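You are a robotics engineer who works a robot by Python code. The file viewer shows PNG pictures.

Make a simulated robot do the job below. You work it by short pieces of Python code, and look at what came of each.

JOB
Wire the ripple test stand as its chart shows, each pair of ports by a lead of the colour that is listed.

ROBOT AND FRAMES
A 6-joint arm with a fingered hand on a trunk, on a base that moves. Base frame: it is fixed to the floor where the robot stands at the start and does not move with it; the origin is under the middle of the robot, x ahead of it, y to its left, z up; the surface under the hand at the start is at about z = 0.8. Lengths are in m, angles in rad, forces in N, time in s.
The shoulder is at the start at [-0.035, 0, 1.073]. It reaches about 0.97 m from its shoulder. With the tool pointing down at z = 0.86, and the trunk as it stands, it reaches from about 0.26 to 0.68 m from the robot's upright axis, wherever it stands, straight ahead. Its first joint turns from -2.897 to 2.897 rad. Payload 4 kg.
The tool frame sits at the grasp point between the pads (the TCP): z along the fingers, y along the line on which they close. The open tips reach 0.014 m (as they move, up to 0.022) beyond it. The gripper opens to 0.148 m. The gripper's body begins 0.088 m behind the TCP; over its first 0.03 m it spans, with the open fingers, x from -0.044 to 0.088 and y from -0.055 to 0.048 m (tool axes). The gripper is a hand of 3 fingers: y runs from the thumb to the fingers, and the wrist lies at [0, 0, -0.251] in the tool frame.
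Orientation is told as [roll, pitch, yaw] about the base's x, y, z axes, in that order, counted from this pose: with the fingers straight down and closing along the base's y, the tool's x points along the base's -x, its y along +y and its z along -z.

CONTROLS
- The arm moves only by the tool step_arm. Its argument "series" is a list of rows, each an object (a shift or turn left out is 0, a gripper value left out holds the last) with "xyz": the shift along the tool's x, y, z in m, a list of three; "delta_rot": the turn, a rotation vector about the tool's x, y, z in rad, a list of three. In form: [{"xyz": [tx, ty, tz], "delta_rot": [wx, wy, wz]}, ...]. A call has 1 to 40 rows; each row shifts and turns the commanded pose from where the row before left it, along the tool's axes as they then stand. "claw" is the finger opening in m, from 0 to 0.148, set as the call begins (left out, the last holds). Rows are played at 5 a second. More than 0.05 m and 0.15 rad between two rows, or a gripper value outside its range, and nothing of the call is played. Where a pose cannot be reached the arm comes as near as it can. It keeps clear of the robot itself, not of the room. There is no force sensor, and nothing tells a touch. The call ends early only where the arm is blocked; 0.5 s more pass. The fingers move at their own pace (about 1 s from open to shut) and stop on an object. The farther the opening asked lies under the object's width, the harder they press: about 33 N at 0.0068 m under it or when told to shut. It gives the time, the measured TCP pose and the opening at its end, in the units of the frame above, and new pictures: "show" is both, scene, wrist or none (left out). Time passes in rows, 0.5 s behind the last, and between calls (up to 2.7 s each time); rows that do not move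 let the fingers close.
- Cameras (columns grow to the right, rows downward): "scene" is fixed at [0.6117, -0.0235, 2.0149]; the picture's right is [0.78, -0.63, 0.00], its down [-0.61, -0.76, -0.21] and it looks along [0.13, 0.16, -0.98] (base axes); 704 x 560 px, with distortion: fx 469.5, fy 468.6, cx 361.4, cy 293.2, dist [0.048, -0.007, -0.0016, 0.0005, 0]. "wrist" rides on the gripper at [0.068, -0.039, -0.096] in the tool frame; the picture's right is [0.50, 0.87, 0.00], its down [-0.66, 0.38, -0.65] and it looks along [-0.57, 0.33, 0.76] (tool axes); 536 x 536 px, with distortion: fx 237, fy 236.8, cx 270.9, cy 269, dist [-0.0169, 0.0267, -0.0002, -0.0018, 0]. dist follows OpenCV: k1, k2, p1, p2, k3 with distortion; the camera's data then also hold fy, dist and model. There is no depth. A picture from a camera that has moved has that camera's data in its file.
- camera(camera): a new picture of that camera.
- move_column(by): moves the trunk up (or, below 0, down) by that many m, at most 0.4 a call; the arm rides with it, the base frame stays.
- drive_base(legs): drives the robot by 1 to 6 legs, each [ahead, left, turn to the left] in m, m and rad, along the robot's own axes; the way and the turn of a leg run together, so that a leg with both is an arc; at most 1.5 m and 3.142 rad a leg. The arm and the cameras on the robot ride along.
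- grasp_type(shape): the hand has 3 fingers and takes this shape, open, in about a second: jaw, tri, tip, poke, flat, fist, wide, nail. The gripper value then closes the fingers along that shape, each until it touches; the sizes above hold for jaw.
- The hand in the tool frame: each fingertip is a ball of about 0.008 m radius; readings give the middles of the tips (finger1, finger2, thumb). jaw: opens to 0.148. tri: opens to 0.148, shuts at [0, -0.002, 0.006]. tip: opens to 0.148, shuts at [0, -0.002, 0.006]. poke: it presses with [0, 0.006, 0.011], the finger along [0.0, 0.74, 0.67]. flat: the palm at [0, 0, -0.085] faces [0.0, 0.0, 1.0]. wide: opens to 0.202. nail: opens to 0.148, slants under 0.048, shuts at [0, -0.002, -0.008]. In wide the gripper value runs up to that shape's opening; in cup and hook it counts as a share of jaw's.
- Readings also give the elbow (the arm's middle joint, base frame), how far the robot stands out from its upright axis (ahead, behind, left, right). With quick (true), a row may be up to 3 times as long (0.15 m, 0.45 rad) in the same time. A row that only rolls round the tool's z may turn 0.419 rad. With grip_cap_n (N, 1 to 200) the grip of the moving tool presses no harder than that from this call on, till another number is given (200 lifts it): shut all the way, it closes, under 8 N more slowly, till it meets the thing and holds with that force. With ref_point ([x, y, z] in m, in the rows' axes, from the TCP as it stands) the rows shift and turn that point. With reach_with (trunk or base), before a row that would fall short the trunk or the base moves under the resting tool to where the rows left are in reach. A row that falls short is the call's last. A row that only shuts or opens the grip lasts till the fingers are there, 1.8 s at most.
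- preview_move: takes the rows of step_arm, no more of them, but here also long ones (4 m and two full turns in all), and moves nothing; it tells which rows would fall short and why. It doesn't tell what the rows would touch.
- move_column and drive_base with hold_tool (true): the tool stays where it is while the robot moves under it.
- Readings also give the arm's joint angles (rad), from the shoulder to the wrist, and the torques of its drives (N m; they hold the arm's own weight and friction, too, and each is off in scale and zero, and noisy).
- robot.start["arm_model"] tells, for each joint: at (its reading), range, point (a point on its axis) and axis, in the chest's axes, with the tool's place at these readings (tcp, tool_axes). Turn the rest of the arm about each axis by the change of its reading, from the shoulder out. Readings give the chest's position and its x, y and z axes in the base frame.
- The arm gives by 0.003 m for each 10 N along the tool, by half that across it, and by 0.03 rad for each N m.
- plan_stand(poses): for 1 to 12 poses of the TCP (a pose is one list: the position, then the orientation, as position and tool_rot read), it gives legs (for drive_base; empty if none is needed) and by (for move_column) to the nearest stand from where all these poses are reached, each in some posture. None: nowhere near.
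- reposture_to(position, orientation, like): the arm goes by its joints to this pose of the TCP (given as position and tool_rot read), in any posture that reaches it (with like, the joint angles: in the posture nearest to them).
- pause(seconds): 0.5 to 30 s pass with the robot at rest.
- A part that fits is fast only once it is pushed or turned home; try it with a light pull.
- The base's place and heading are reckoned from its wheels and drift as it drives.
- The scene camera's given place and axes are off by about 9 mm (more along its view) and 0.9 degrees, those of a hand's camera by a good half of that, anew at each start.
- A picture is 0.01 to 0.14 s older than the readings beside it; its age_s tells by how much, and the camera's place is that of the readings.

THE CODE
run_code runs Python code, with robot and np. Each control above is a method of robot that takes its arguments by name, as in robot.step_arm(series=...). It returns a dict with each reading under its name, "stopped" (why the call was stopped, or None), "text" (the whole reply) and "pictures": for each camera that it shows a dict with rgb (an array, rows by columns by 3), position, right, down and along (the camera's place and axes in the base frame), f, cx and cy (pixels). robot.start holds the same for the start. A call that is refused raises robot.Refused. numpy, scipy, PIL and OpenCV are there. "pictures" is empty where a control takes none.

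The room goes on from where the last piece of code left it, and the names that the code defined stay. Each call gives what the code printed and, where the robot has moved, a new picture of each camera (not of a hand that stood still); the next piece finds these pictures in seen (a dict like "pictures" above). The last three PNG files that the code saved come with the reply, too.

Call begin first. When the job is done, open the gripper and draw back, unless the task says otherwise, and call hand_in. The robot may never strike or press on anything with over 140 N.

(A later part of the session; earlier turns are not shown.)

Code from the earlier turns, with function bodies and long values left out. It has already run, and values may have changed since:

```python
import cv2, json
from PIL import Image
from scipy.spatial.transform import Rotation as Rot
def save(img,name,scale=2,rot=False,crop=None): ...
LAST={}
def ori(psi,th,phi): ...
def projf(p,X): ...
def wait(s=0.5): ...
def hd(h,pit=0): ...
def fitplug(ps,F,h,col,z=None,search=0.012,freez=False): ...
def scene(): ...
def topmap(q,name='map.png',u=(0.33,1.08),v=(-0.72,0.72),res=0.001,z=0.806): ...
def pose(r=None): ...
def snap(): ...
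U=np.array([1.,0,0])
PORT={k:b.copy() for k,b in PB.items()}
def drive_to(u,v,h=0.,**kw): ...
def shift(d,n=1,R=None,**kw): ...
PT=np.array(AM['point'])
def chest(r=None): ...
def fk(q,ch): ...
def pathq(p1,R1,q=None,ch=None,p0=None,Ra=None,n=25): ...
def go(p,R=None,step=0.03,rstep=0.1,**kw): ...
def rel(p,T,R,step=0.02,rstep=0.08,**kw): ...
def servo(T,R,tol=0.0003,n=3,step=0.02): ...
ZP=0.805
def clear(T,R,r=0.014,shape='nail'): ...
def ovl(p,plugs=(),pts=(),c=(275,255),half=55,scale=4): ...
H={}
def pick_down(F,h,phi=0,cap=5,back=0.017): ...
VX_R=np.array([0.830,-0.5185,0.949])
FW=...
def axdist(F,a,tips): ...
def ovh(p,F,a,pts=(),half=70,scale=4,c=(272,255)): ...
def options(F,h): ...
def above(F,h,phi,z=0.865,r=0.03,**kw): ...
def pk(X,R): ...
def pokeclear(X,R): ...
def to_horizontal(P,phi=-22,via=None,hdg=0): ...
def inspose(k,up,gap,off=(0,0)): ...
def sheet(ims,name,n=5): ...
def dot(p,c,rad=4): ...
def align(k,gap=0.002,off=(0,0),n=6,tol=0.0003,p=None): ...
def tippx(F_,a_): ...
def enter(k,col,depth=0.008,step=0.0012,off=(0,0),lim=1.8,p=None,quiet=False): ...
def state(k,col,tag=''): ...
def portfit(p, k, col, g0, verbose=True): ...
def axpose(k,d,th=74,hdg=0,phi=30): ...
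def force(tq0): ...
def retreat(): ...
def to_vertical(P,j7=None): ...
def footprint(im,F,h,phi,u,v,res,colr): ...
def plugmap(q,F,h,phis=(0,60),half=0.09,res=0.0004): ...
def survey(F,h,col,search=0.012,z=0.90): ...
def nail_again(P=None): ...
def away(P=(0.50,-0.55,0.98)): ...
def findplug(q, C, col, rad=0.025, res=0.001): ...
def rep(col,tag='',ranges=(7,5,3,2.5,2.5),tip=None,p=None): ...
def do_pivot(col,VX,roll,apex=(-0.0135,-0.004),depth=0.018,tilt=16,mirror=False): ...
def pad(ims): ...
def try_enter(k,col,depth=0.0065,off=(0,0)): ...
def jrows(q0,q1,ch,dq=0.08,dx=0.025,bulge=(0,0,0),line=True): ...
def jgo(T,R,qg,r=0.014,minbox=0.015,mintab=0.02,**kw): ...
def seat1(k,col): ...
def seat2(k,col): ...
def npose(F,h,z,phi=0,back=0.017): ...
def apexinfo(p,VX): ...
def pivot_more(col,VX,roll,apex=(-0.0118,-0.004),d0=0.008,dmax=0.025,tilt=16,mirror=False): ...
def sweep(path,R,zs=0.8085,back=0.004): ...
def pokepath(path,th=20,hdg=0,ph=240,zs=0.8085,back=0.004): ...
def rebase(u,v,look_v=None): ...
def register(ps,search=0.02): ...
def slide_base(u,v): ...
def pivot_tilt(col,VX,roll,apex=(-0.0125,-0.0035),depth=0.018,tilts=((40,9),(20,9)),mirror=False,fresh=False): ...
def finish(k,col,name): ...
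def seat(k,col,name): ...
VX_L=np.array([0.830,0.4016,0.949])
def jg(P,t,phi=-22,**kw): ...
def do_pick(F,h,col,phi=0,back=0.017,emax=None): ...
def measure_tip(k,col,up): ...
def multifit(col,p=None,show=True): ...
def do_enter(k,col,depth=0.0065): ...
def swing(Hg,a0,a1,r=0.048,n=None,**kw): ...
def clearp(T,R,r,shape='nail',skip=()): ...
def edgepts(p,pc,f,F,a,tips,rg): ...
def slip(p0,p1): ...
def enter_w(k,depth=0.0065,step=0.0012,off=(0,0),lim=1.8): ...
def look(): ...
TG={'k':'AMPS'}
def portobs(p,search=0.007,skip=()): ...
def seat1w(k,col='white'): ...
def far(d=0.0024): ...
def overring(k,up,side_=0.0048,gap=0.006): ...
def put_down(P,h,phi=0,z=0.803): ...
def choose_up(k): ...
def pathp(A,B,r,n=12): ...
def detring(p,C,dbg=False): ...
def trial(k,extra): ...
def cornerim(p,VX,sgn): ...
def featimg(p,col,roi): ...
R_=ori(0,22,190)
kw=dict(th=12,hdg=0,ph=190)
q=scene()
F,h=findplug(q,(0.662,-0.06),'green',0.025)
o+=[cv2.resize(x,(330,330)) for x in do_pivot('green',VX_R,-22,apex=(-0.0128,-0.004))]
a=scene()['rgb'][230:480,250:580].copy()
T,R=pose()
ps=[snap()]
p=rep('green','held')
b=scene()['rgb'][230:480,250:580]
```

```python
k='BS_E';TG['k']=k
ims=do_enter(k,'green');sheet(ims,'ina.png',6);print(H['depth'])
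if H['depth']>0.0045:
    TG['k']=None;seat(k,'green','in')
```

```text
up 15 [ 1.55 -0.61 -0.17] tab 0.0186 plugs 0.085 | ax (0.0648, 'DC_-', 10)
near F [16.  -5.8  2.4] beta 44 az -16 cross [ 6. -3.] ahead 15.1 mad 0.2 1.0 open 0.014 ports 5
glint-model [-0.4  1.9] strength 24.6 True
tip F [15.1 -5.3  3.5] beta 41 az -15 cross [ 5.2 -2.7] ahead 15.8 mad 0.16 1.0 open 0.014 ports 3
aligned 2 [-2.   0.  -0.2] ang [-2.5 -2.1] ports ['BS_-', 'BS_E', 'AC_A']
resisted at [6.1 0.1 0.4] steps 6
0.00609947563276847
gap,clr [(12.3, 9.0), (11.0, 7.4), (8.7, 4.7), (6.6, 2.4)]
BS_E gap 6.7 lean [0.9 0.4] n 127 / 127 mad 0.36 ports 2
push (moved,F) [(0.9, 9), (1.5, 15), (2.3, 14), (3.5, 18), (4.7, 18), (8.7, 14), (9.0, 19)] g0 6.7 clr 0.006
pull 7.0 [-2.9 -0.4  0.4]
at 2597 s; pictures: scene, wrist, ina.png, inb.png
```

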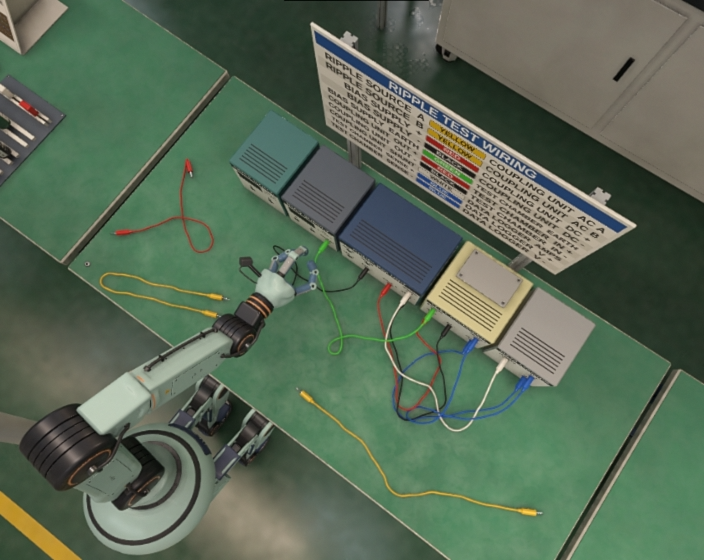

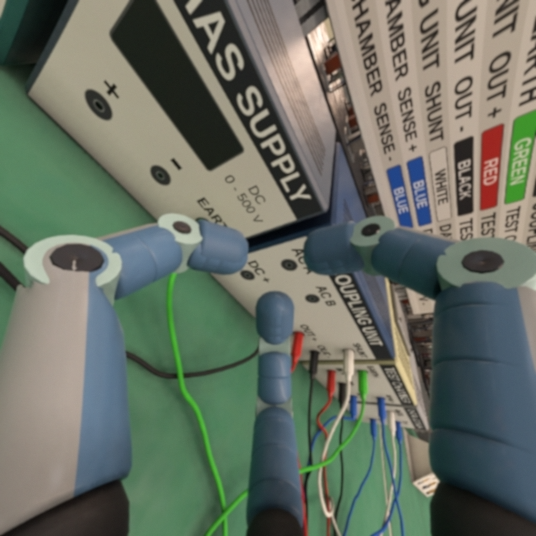

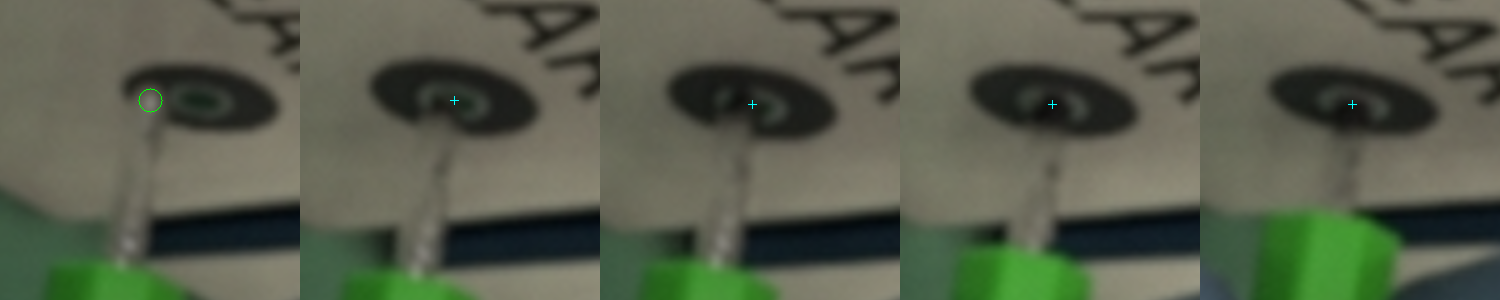

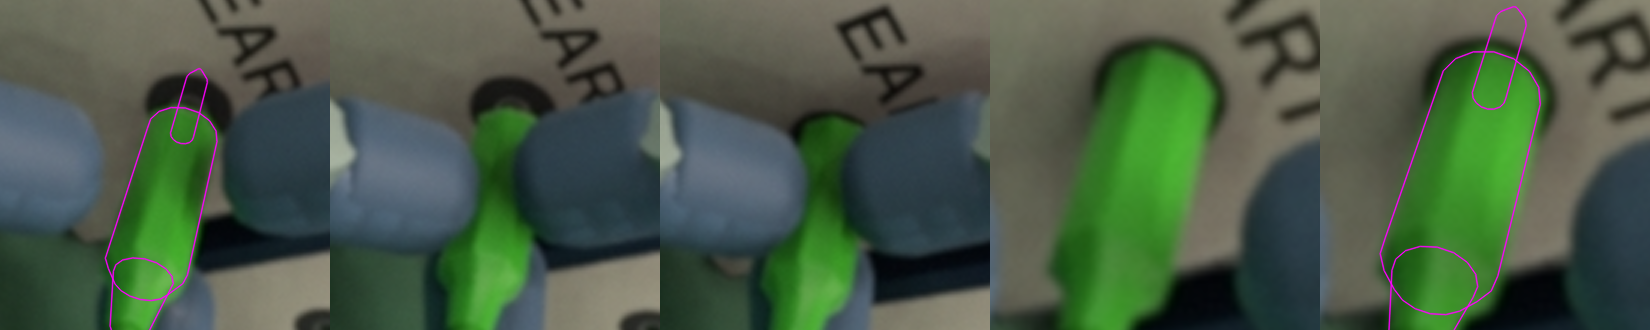

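```python
to_vertical([0.58,0.05,0.98]);go([0.55,-0.12,0.97],pose()[1],0.03);q=scene()
F,h=findplug(q,(0.54,0.183),'black',0.025);options(F,h)
Image.fromarray(plugmap(q,F,h,phis=(0,),half=0.12)).save('pm.png')
```

```text
found [0.5257 0.1863 0.805 ] 161 0.21
0 clear 0.2226 10 J7 -1.13 J4 1.83 err 0.0
60 clear 0.2419 44 J7 -2.2 J4 1.84 err 0.0
180 clear 0.1863 42 J7 1.99 J4 1.84 err 0.0
240 clear 0.2226 4 J7 0.96 J4 1.83 err 0.0
at 2605 s; pictures: scene, wrist, pm.png
```

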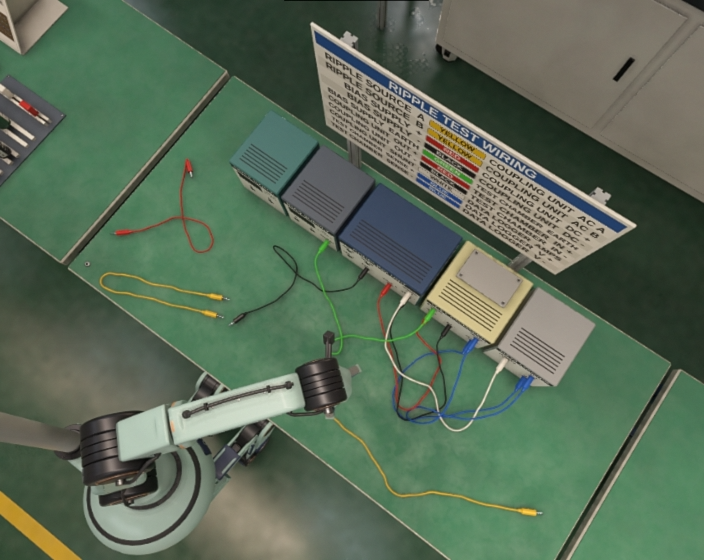

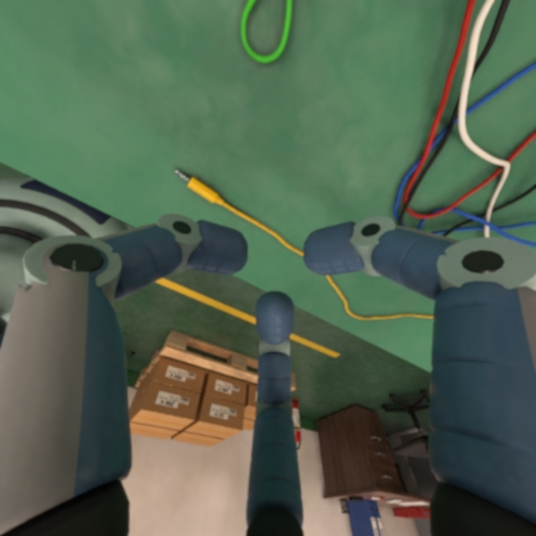

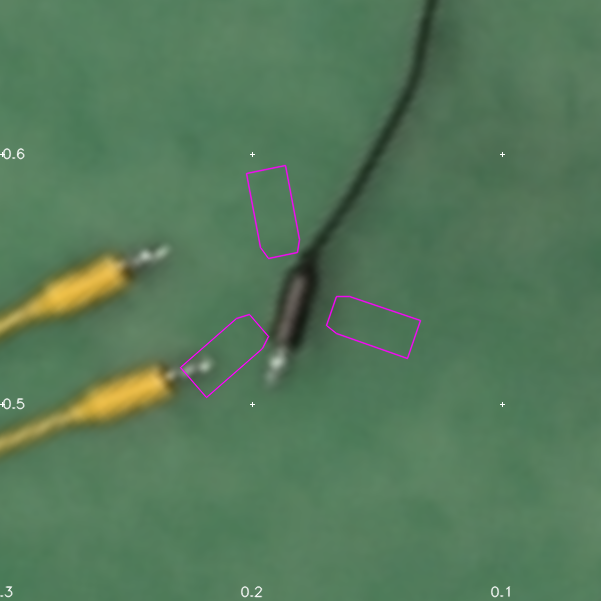

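```python
pokepath([(0.536,0.222),(0.51,0.222),(0.487,0.226)],th=12,hdg=0,ph=150,back=0.004)
T,R=pose();go([0.53,0.0,0.96],R,0.03);nail_again();q=scene()
F,h=findplug(q,(0.54,0.183),'black',0.025)
Image.fromarray(plugmap(q,F,h,phis=(0,),half=0.12)).save('pm.png')
above(F,h,0,claw=0.030);p=look();F,h,e=fitplug(p,F,h,'black',search=0.012);print(F,h,e)
sheet([ovl(p,[(F,hd(h))],c=projf(p,F-0.012*hd(h))[0],scale=5)],'o.png',1)
```

```text
found [0.5253 0.1861 0.805 ] 162 0.22
[0.5242 0.1886 0.805 ] 161.49172018222706 0.1750751412041779
at 2626 s; pictures: scene, wrist, pm.png, o.png
```

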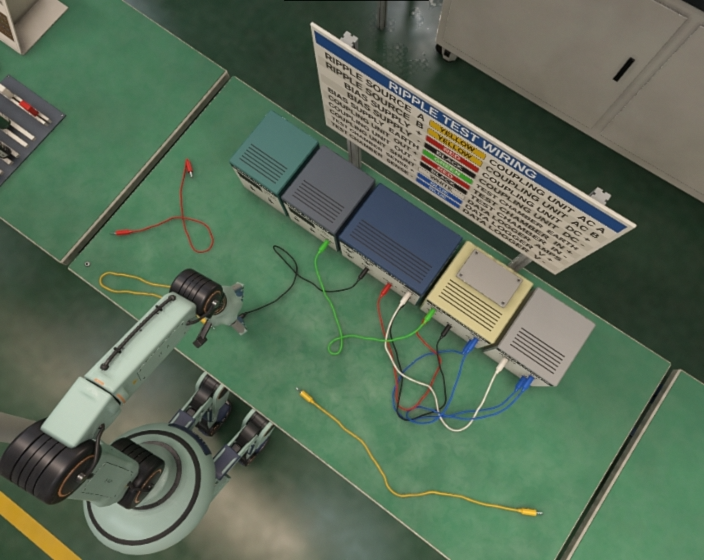

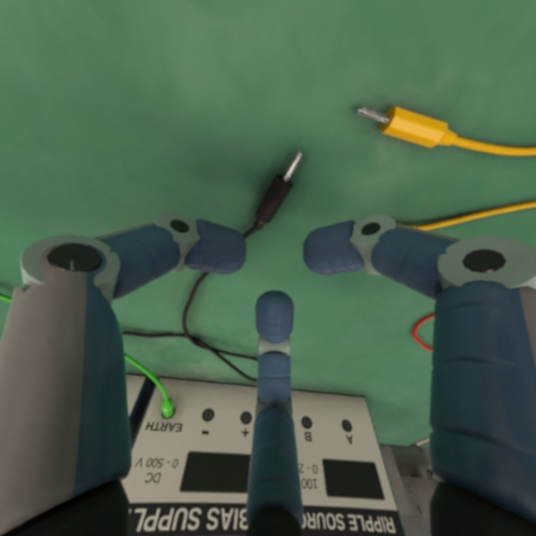

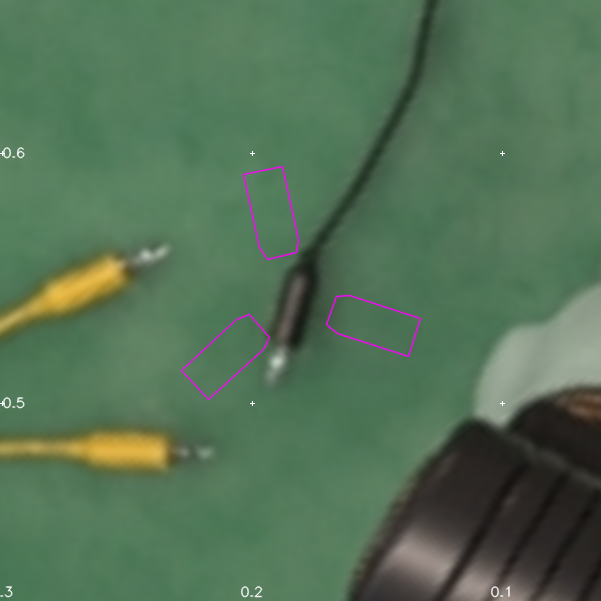

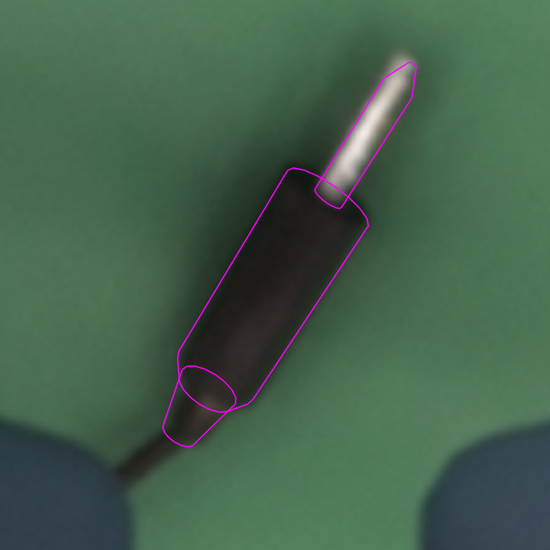

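```python
o=[cv2.resize(x,(330,330)) for x in pick_down(F,h,0,back=0.0165)];shift([0,0,0.03],3);p=rep('black','held');o.append(ovh(p,H['Ft'],H['at'],half=55,scale=3,c=(275,258)))
to_horizontal([0.69,0.20,1.10],phi=-22,via=[0.60,0.17,0.99]);jg((0.70,0.20,1.22),95);a=scene()['rgb'][130:380,100:430].copy()
jg((0.71,0.30,1.08),90,30);jg((0.73,0.39,0.98),90,68);b=scene()['rgb'][130:380,100:430];save(np.hstack([a,b]),'s.png',3)
o+=[cv2.resize(x,(330,330)) for x in do_pivot('black',VX_L,68,apex=(-0.0128,-0.004))]
go([0.76,0.40,0.96],pose()[1],0.02);jg((0.755,0.335,0.895),72,0);wait()
H['Ft']=np.array([.017,-.0055,.003]);H['at']=np.array([.6,-.1,.8])
p=multifit('black');o=o[1:]+[ovh(p,H['Ft'],H['at'],half=55,scale=3,c=(275,240))];sheet(o,'piv.png',6);print(clear(*inspose('BS_-',20,0.0),0.013))
```

```text
down [0.0002 0.0004 0.0009] [ 0.0166 -0.0045 -0.0056]
held 0.0162 [[0.0118, 0.007, -0.0084], [-0.0121, 0.0062, -0.0091], [0.0004, -0.0167, -0.0083]]
held F [18.8 -5.3 -8.6] beta 92 az -1 cross [19.1 -5.3] ahead -0.3 mad 0.11 0.8 open 0.0165 ports 3
apex [-12.5  -5.2 -16.2]
piv1 F [17.5 -7.9  2.9] beta 48 az -14 cross [ 5.3 -4.8] ahead 17.0 mad 0.22 0.64 open 0.0154 ports 0
piv2 F [ 23.5 -12.4  -6.5] beta 48 az -20 cross [ 21.4 -11.6] ahead 3.0 mad 0.37 0.64 open 0.0148 ports 0
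free F [ 23.3 -11.3  -3.6] beta 49 az -17 cross [17.8 -9.6] ahead 7.6 mad 0.34 0.72 open 0.0127 ports 0
0.67 [13.9 -5.4 -0.4] 27 -10 0.3 0.91 [12.  19.  12.7]
0.67 [13.9 -5.4 -0.4] 27 -10 0.3 0.91 [12.  19.  12.7]
0.67 [13.9 -5.4 -0.4] 26 -10 0.3 0.91 [12.  19.1 12.7]
0.67 [13.9 -5.4 -0.4] 27 -10 0.3 0.91 [12.  19.  12.7]
0.67 [13.8 -5.4 -0.4] 26 -9 0.29 0.9 [12.  19.3 12.7]
0.68 [13.8 -5.4 -0.4] 26 -9 0.29 0.9 [12.  19.3 12.7]
multi F [13.9 -5.4 -0.4] beta 27 az -10 cross [ 9.9 -4.7] ahead 9.1 mad 0.3 0.91 open 0.0126 ports 1
(np.float64(0.0138), 2, np.float64(0.0125), 8)
at 2668 s; pictures: scene, wrist, s.png, piv.png
```

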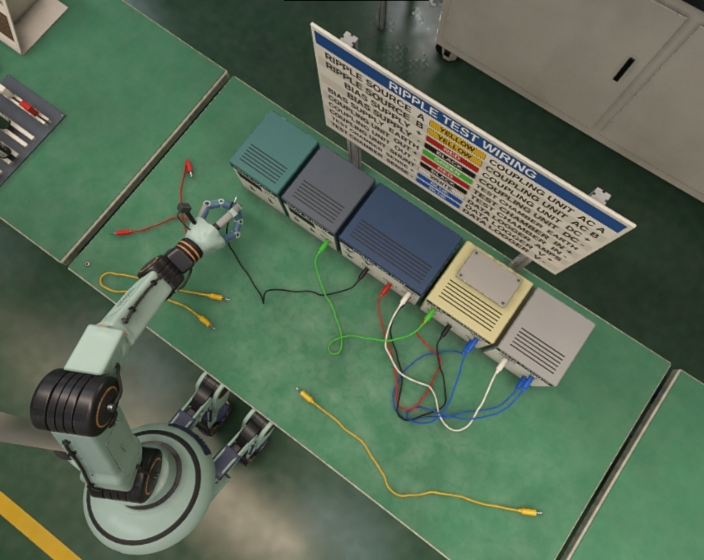

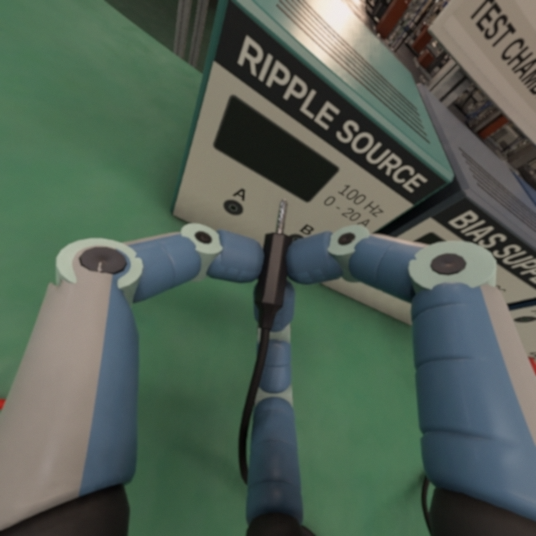

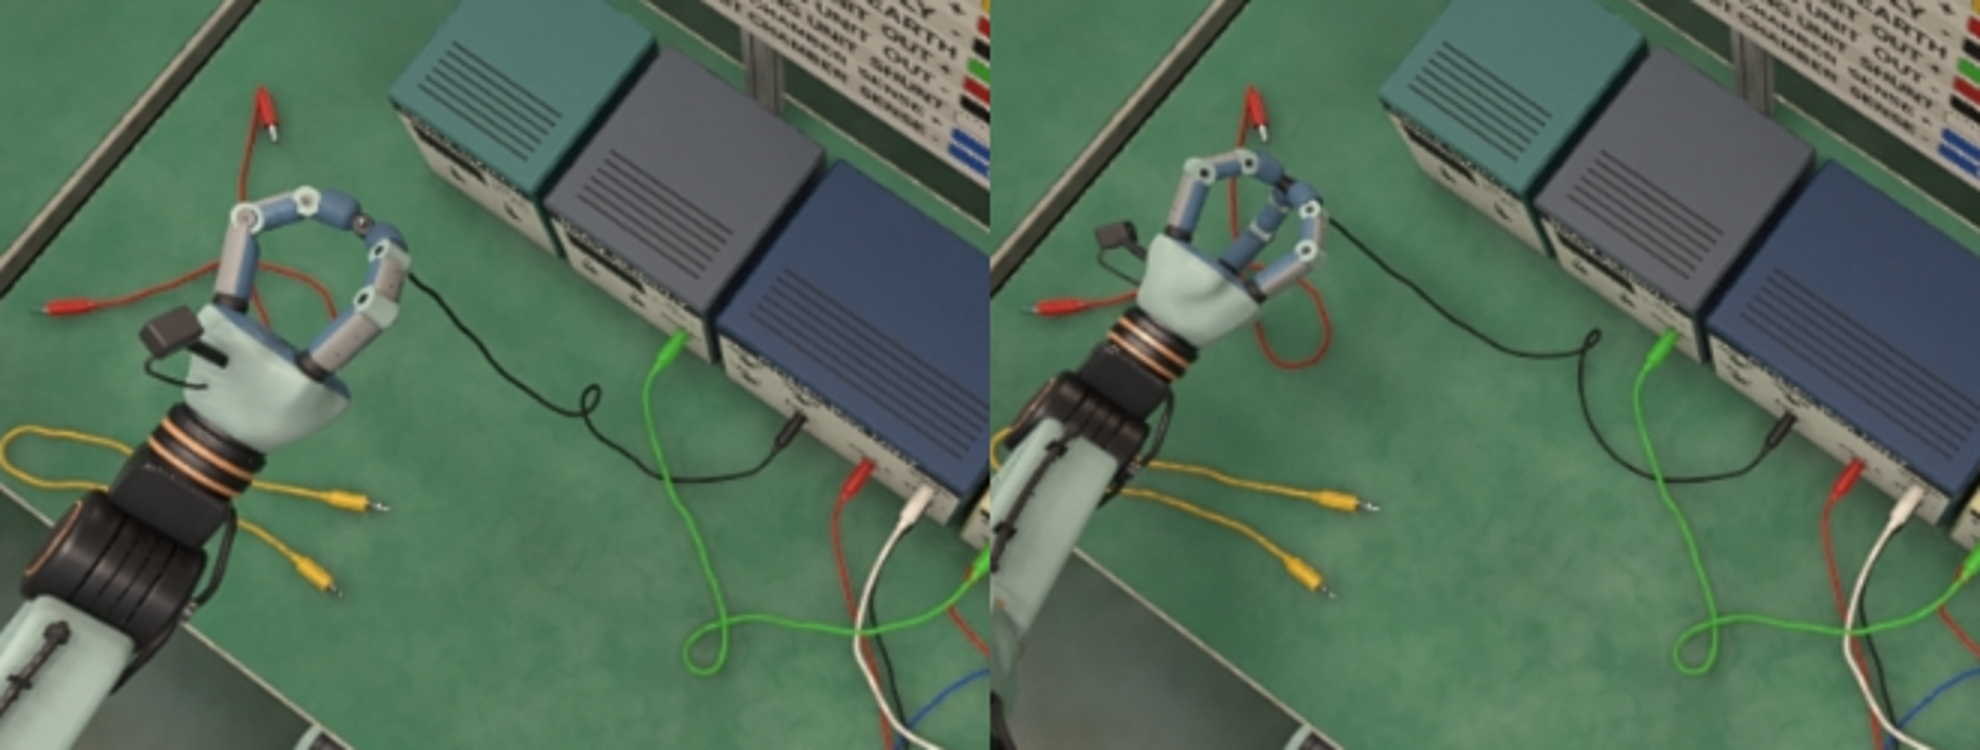

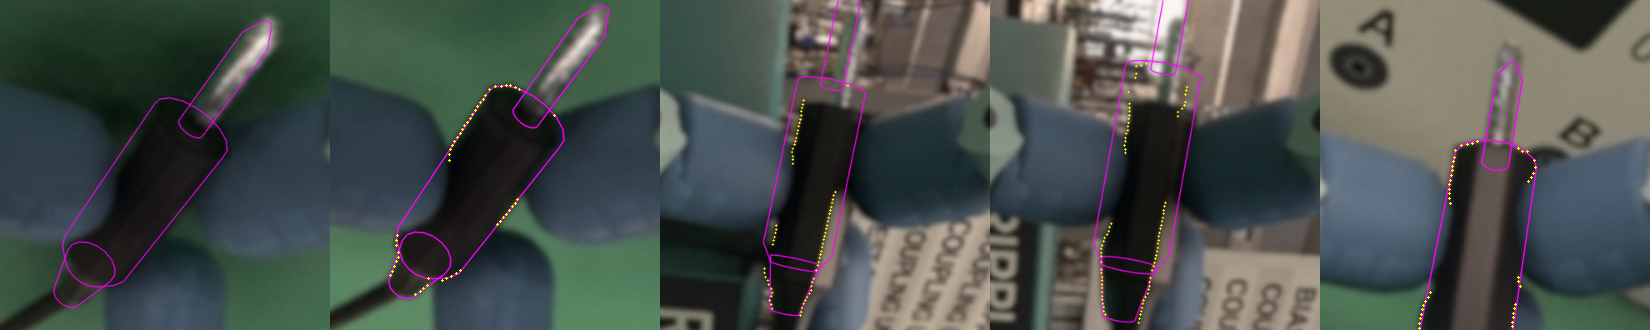

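```python
d_,s_=dot(p,np.array([283.3,200.5]),2);print(d_,s_)
H['Ft']=np.array([.014,-.0055,.002]);H['at']=np.array([.6,-.12,.78]);H['at']/=np.linalg.norm(H['at'])
p=rep('black','tip',ranges=(4,3,2.5),tip=d_,p=p);print(axdist(H['Ft'],H['at'],LAST['fingertips']),LAST['fingertips'],clear(*inspose('BS_-',20,0.0),0.013))
sheet([ovh(p,H['Ft'],H['at'],half=80,scale=5,c=(275,260)),ovl(p,half=80,scale=5,c=(275,260))],'piv.png',2)
```

```text
[284.6833 198.6686] 8.532547
tip F [15.2 -6.1 -1.1] beta 39 az -16 cross [ 9.4 -4.5] ahead 9.5 mad 0.39 0.92 open 0.0126 ports 1
[0.0119 0.0156 0.0123] [[0.0122, 0.0071, -0.0092], [-0.0095, 0.0054, -0.0103], [0.0001, -0.0137, -0.009]] (np.float64(0.0121), 2, np.float64(0.0151), 14)
at 2668 s; pictures: piv.png
```

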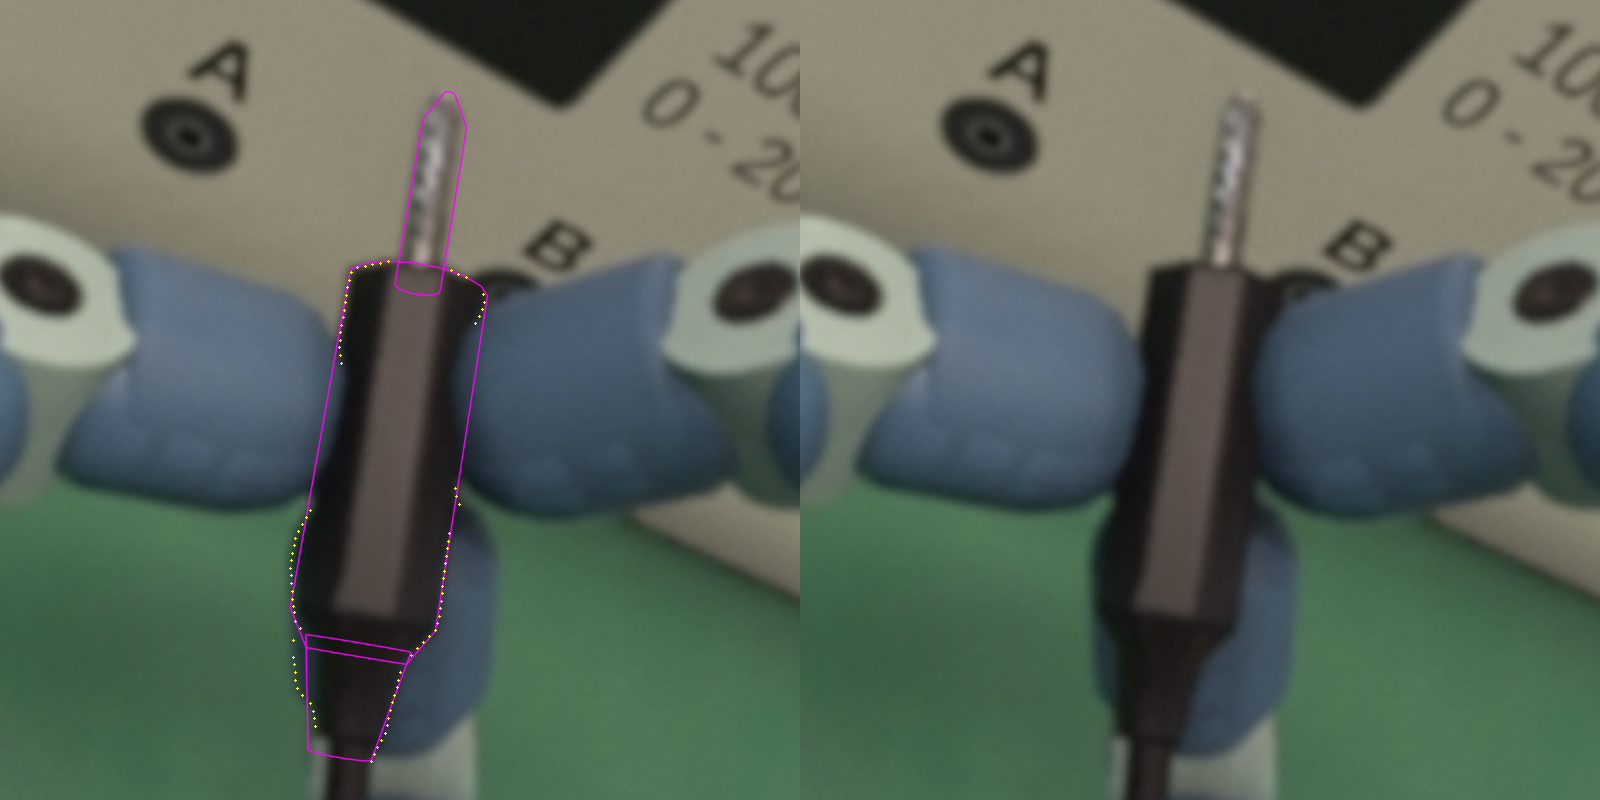

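```python
ims=[];F0,a0=H['Ft'].copy(),H['at'].copy()
for w in[(0.2,-0.1,-1.3),(0.5,0.1,-1.6)]:
    FW['black']=w;H['Ft'],H['at']=F0.copy(),a0.copy();p=rep('black',str(w),ranges=(4,3,2.5),tip=np.array([284.3,199.3]),p=p);print(axdist(H['Ft'],H['at'],LAST['fingertips']),clear(*inspose('BS_-',20,0.0),0.013));ims.append(ovh(p,H['Ft'],H['at'],half=80,scale=5,c=(275,260)))
sheet(ims,'piv.png',2)
```

```text
(0.2, -0.1, -1.3) F [14.1 -5.4  0.9] beta 40 az -16 cross [ 6.6 -3.2] ahead 12.2 mad 0.34 0.99 open 0.0126 ports 1
[0.0117 0.0131 0.0121] (np.float64(0.013), 2, np.float64(0.0163), 14)
(0.5, 0.1, -1.6) F [14.1 -5.4  0.9] beta 40 az -17 cross [ 6.6 -3.2] ahead 12.2 mad 0.33 0.99 open 0.0126 ports 1
[0.0117 0.0131 0.0121] (np.float64(0.013), 2, np.float64(0.0163), 14)
at 2668 s; pictures: piv.png
```

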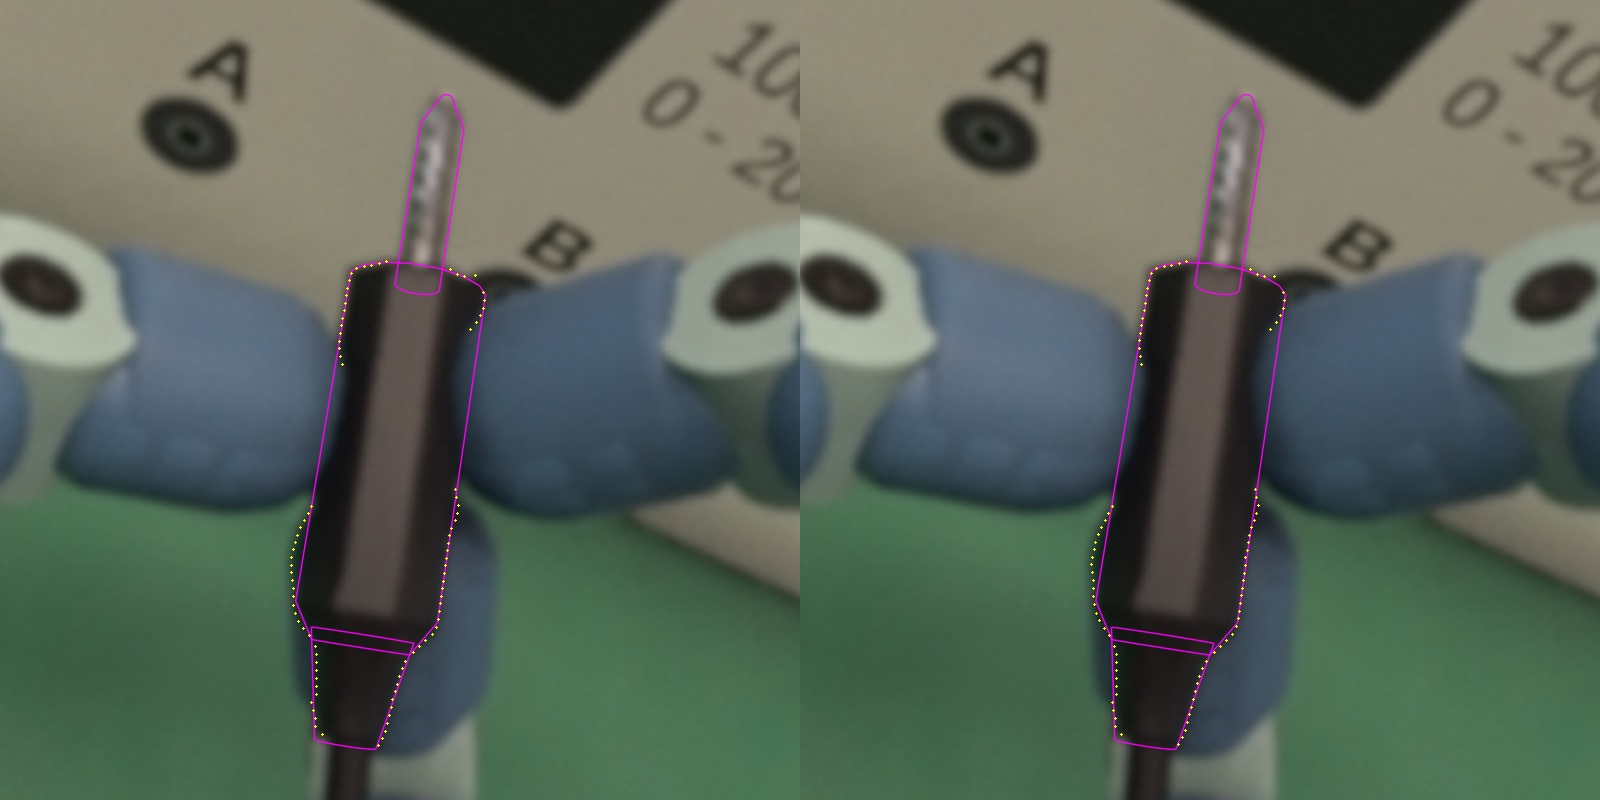

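```python
FW['black']=(0.3,0.0,-1.4);jg((0.735,0.24,0.92),78,30);k='BS_-';TG['k']=k
ims=do_enter(k,'black');sheet(ims,'ina.png',6);print(H['depth'],clear(*pose(),0.011),clearp(*pose(),0.013))
```

```text
up 15 [ 1.42 -0.63  0.02] tab 0.0186 plugs 0.0151 | ax (0.0047, 'BS_E', 9)
near F [13.6 -5.3  0.5] beta 29 az -13 cross [ 8.7 -4.2] ahead 10.3 mad 0.29 0.91 open 0.0126 ports 3
glint-model [0.5 0.3] strength 17.2 True
tip F [13.3 -5.   1.9] beta 35 az -17 cross [ 6.2 -2.9] ahead 12.8 mad 0.31 0.97 open 0.0126 ports 2
re-aim 6.361262132425266
aligned 4 [-1.9  0.1 -0.8] ang [ 0.1 -0. ] ports ['BS_+', 'BS_-']
resisted at [ 6.3 -0.1  0.6] steps 7
0.00625287428647614 (np.float64(0.0103), 2, np.float64(0.0176), 8) (0.0156, 'BS_E', 8)
at 2684 s; pictures: scene, wrist, ina.png
```

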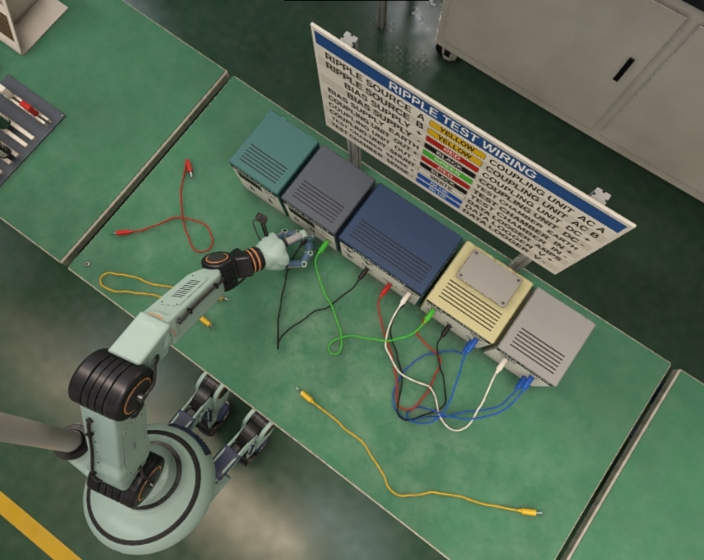

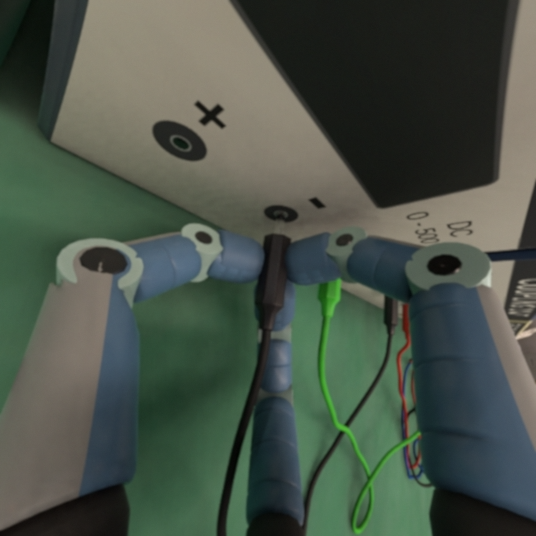

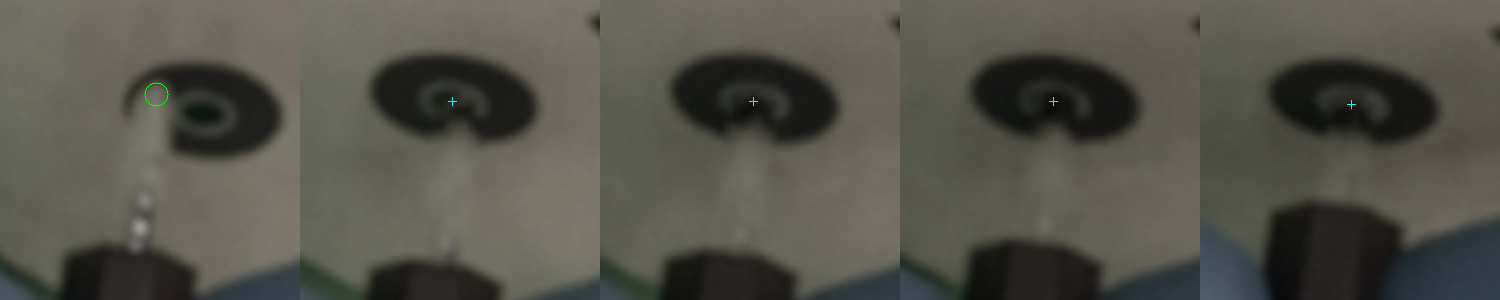

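```python
_ax=axpose;AX={'hdg':0,'phi':30}
def axpose(k,d,th=74,hdg=None,phi=None): return _ax(k,d,th,AX['hdg'] if hdg is None else hdg,AX['phi'] if phi is None else phi)
def choose_ax(k):
    L=[]
    for hdg in(0,-5,5):
        for phi in(30,22,38,15,45):
            T,R=_ax(k,0.02,76,hdg,phi);cp=clearp(T,R,0.024)[0];ct=min(clear(*_ax(k,d,76,hdg,phi),0.026)[2] for d in(0.02,0.03))
            L.append((min(cp,0.011,ct)-abs(hdg)*0.0002-abs(phi-30)*0.00008,hdg,phi,cp,float(ct)))
    b=max(L);AX.update(hdg=b[1],phi=b[2]);print('ax',b[1:],'default',L[0][3:])
choose_ax(k);TG['k']=None;seat(k,'black','in')
to_vertical([0.58,0.10,0.98]);go([0.55,-0.10,0.97],pose()[1],0.03);q=scene()
topmap(q,'map.png',u=(0.38,0.87),v=(-0.2,0.65),res=0.0006)
```

```text
ax (0, 22, 0.0119, 0.0078) default (0.0051, 0.0133)
gap,clr [(12.7, 8.8), (10.7, 6.5), (8.9, 4.6), (6.6, 2.2)]
BS_- gap 7.1 lean [-0.1 -1.5] n 121 / 123 mad 0.33 ports 1
Traceback (most recent call last):
  File "code89", line 7, in seat
    ims=seat1(k,col);sheet(ims,name+'b.png',6);ims+=seat2(k,col);sheet(ims[1:],name+'b.png',6);retreat();return True
  File "code75", line 12, in seat1
    T,R=axpose(k,g0+0.022,76);q,m,e,s=pathq(T,R);assert m>0.03 and e<1e-3,(q,m,e)
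                                      ~~~~~^^^^^
  File "code17", line 4, in pathq
    if p0 is None: p0,Ra=fk(q,ch)[:2]
                         ~~^^^^^^
  File "code16", line 10, in fk
    a=AX[j]/np.linalg.norm(AX[j]);ax.append(R@a);pt.append(R@PT[j]+t)
      ~~^^^
KeyError: 0
at 2689 s; pictures: scene, wrist
```

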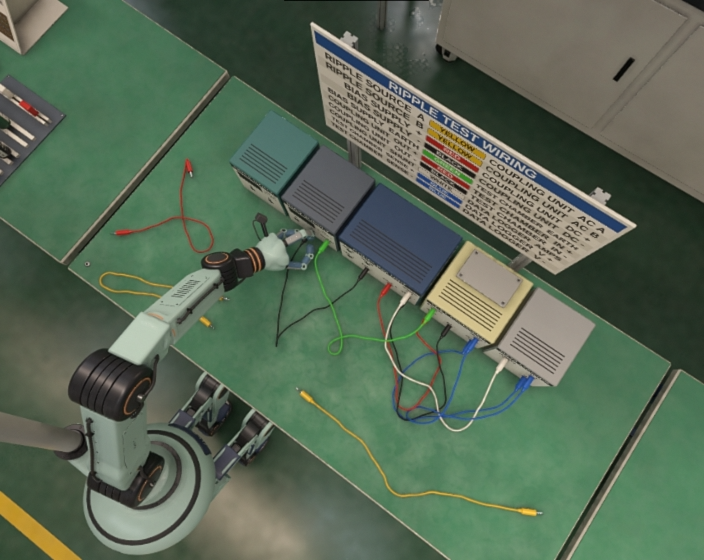

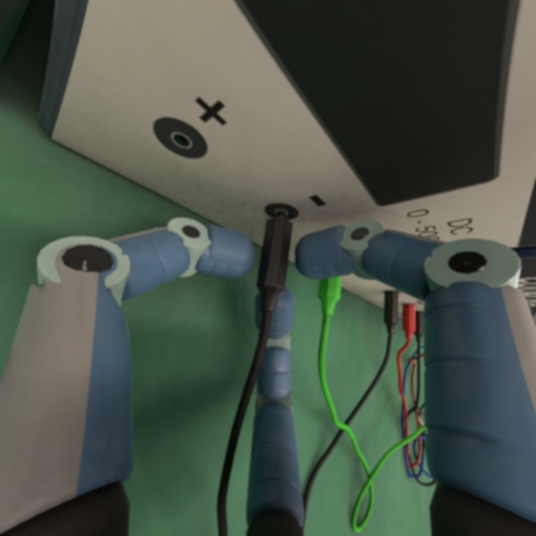

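```python
AXP=dict(AX)
def axpose(k,d,th=74,hdg=None,phi=None): return _ax(k,d,th,AXP['hdg'] if hdg is None else hdg,AXP['phi'] if phi is None else phi)
def choose_ax(k):
    L=[]
    for hdg in(0,-5,5):
        for phi in(30,26,22,34,38,15,45):
            T,R=_ax(k,0.02,76,hdg,phi);cp=clearp(T,R,0.024)[0];ct=min(clear(*_ax(k,d,76,hdg,phi),0.026)[2] for d in(0.02,0.03))
            L.append((min(cp,0.011,ct)-abs(hdg)*0.0002-abs(phi-30)*0.00008,hdg,phi,cp,float(ct)))
    b=max(L);AXP.update(hdg=b[1],phi=b[2]);print('ax',b[1:],'default',L[0][3:])
am=robot.start['arm_model']; print(am); print(PT)
```

```text
{'at': [-0.1775, 0.09564, 0.0, 1.55788, -0.03089, 1.32104, -1.38806], 'range': [[-2.86234, 2.86234], [-1.46608, 2.05949], [0.0, 0.0], [0.03491, 2.56563], [-2.86234, 2.86234], [-2.00713, 2.00713], [-3.00197, 3.00197]], 'point': [[0.03, 0.0, -0.1675], [0.03, 0.0, 0.0], [0.0406, 0.0019, 0.1118], [0.1024, 0.013, 0.3691], [0.214, 0.033, 0.3978], [0.4445, 0.0744, 0.3784], [0.4564, 0.0744, 0.3094]], 'axis': [[0.0, 0.0, -1.0], [-0.1766, 0.9843, 0.0], [0.0, 0.0, 0.0], [-0.1766, 0.9843, 0.0], [0.9809, 0.176, -0.0826], [-0.1791, 0.9834, -0.0308], [0.169, -0.0001, -0.9856]], 'slides': [False, False, False, False, False, False, False], 'tcp': [0.4869, 0.0744, 0.1313], 'tool_axes': [[-0.9856, 0.0, -0.169], [0.0, 1.0, -0.0001], [0.169, -0.0001, -0.9856]]}
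[[ 0.03    0.     -0.1675]
 [ 0.03    0.      0.    ]
 [ 0.0406  0.0019  0.1118]
 [ 0.1024  0.013   0.3691]
 [ 0.214   0.033   0.3978]
 [ 0.4445  0.0744  0.3784]
 [ 0.4564  0.0744  0.3094]]
at 2689 s; pictures: none, as the robot has not moved
```

```python
AX=np.array(am['axis'],float);T,R=pose();f=fk(np.array(LAST['joint angles']),chest());print(f[0]-T,Rot.from_matrix(f[1]@R.T).magnitude())
assert np.linalg.norm(f[0]-T)<0.008
choose_ax(k);g0=H['gap'];p=look()
T,R=axpose(k,g0+0.022,76);q,m,e,s=pathq(T,R);assert m>0.03 and e<1e-3,(q,m,e)
print(pathp(pose(),(T,R),0.022))
rel(p,T,R,0.004,0.05);p=servo(T,R,tol=0.0006,n=3);H['gap']=g0
ims=[ovl(p,[(PORT[k]-U*g0,U)],half=55,scale=3,c=(277,255))]+seat2(k,'black');sheet(ims,'inb.png',6);retreat()
to_vertical([0.58,0.10,0.98]);go([0.55,-0.10,0.97],pose()[1],0.03);q=scene()
topmap(q,'map.png',u=(0.38,0.87),v=(-0.2,0.65),res=0.0006)
```

```text
[0.0011 0.0001 0.0002] 0.0010447426945794755
ax (-5, 26, 0.0101, 0.0105) default (0.0051, 0.0133)
(0.0118, 'BS_E', 8)
push (moved,F) [(0.8, 8), (1.6, 13), (2.3, 15), (3.7, 17), (7.3, 14), (7.7, 18)] g0 7.1 clr 0.0074
pull 5.5 [-5.3  0.6  3. ]
at 2711 s; pictures: scene, wrist, inb.png, map.png
```

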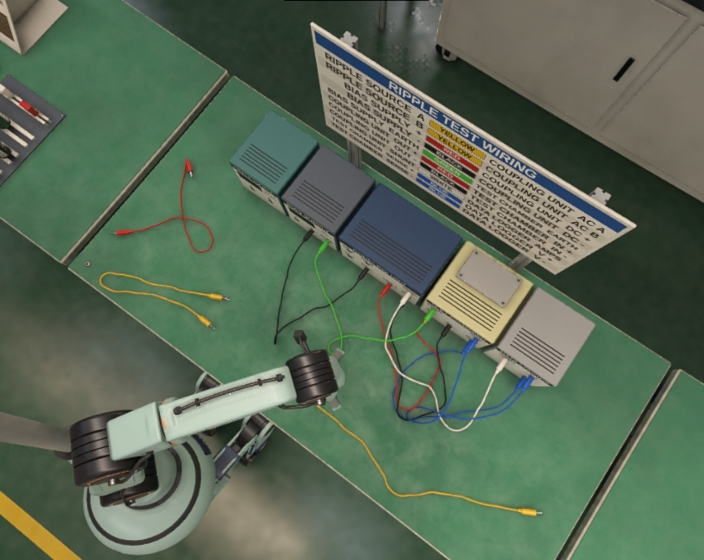

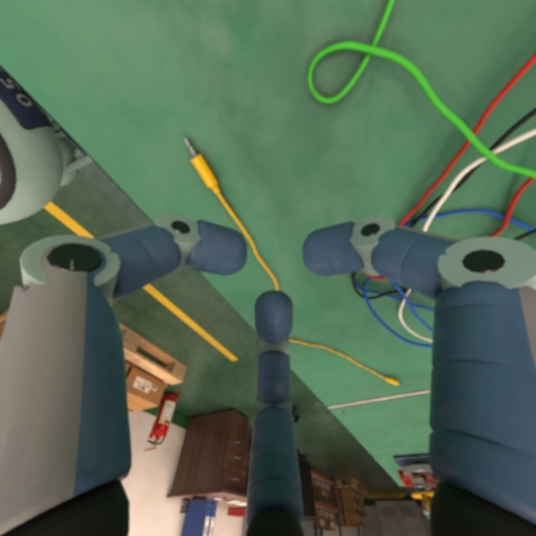

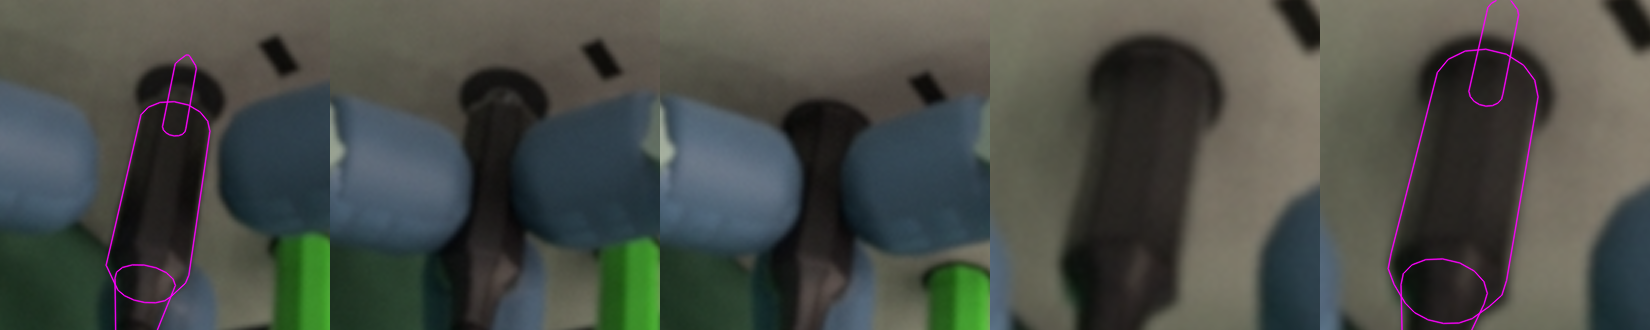

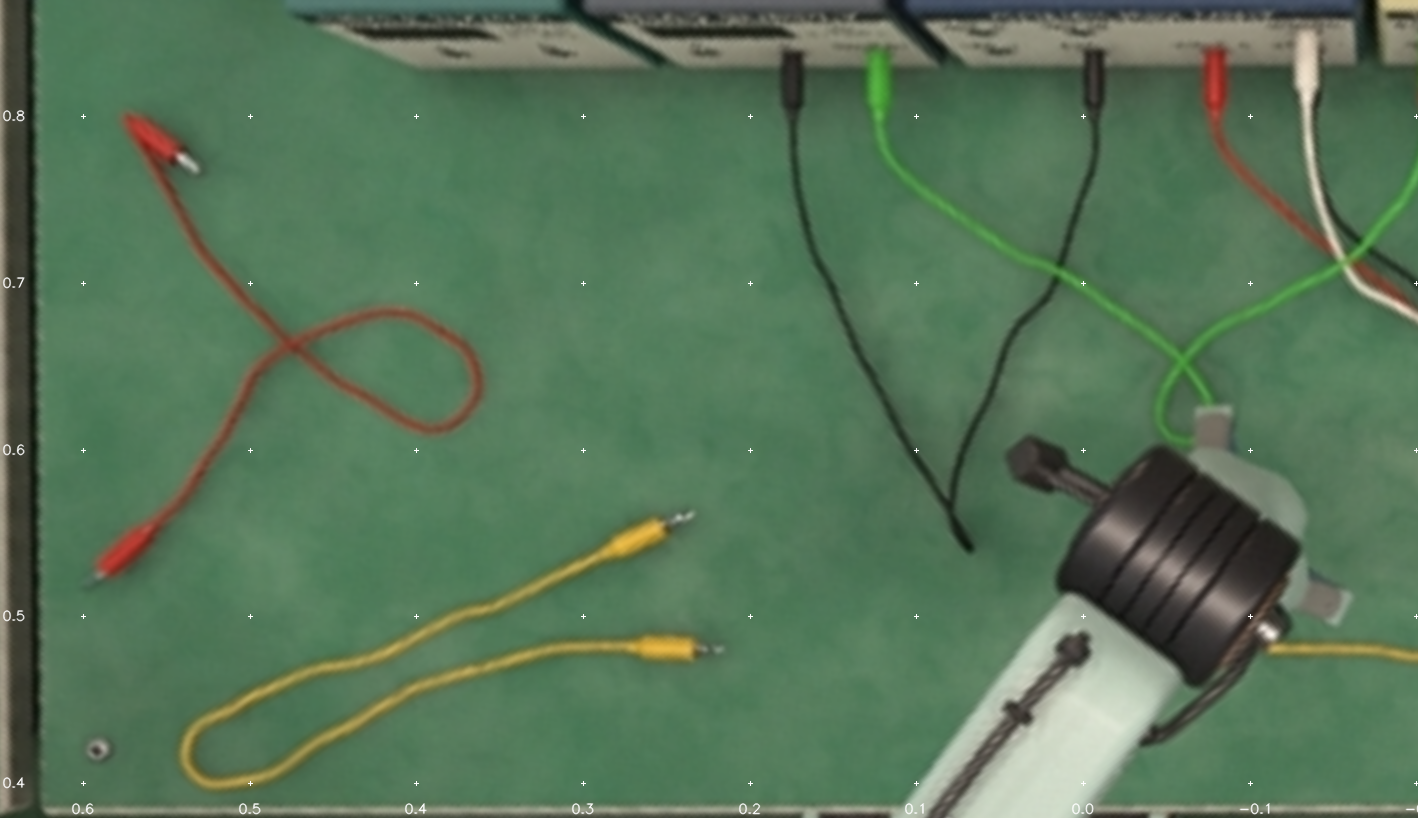

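```python
AXP.update(hdg=0,phi=30)
F,h=findplug(q,(0.538,0.575),'red',0.025);options(F,h)
T,R=pose();go([0.55,0.25,0.97],R,0.03)
o=do_pick(F,h,'red',0);shift([0,0,0.03],3);p=rep('red','held');o.append(ovh(p,H['Ft'],H['at'],half=55,scale=3,c=(275,258)))
to_horizontal([0.72,0.40,0.99],phi=68,via=[0.58,0.45,0.96])
o+=[cv2.resize(x,(330,330)) for x in do_pivot('red',VX_L,68,apex=(-0.0128,-0.004))];sheet(o,'piv.png',6)
print(clear(*inspose('DC_+',20,0.0),0.013));choose_up('DC_+');print(H['ups']);choose_ax('DC_+')
```

```text
found [0.5313 0.5853 0.805 ] 132 0.1
0 clear 0.2696 10 J7 0.16 J4 1.07 err 0.0
60 clear 0.2856 44 J7 -0.88 J4 1.12 err 0.0
180 clear 0.2331 42 J7 -2.98 J4 1.12 err 0.0
240 clear 0.2696 4 J7 2.25 J4 1.07 err 0.0
plug [0.5297 0.5877 0.805 ] 132.1 res 0.061 moved [-0.0015  0.0024] ports 2 clear 0.2721
down [0.0002 0.0007 0.0014] [ 0.0166 -0.0047 -0.0051]
held 0.0174 [[0.0134, 0.0079, -0.0087], [-0.014, 0.0079, -0.0089], [0.0, -0.0169, -0.0092]]
held F [19.7 -5.  -6.5] beta 88 az -3 cross [12.9 -4.6] ahead 6.7 mad 0.26 1.0 open 0.0169 ports 2
apex [-13.5  -2.9 -18.1]
piv1 F [17.3 -6.3  2.2] beta 47 az -14 cross [ 6.3 -3.5] ahead 15.6 mad 0.26 0.95 open 0.0158 ports 0
piv2 F [16.2 -6.9  2.7] beta 36 az -17 cross [ 8.5 -4.6] ahead 13.8 mad 0.26 0.98 open 0.0141 ports 0
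free F [16.1 -6.4  3.5] beta 38 az -16 cross [ 7.  -3.8] ahead 15.3 mad 0.22 0.92 open 0.0127 ports 0
(np.float64(0.0166), 2, np.float64(0.0167), 14)
up 25 [ 1.03 -0.57  0.18] tab 0.0144 plugs 0.0101 | ax (0.0069, 'DC_-', 9)
[(-5, 5), (0, 2), (5, 0), (10, 0), (15, 3), (20, 6), (25, 10), (30, 12), (35, 10), (40, 9), (45, 3), (50, -5), (55, -11), (60, -16), (65, -16)]
ax (0, 26, 0.0105, 0.0105) default (0.0069, 0.0133)
at 2744 s; pictures: scene, wrist, piv.png
```

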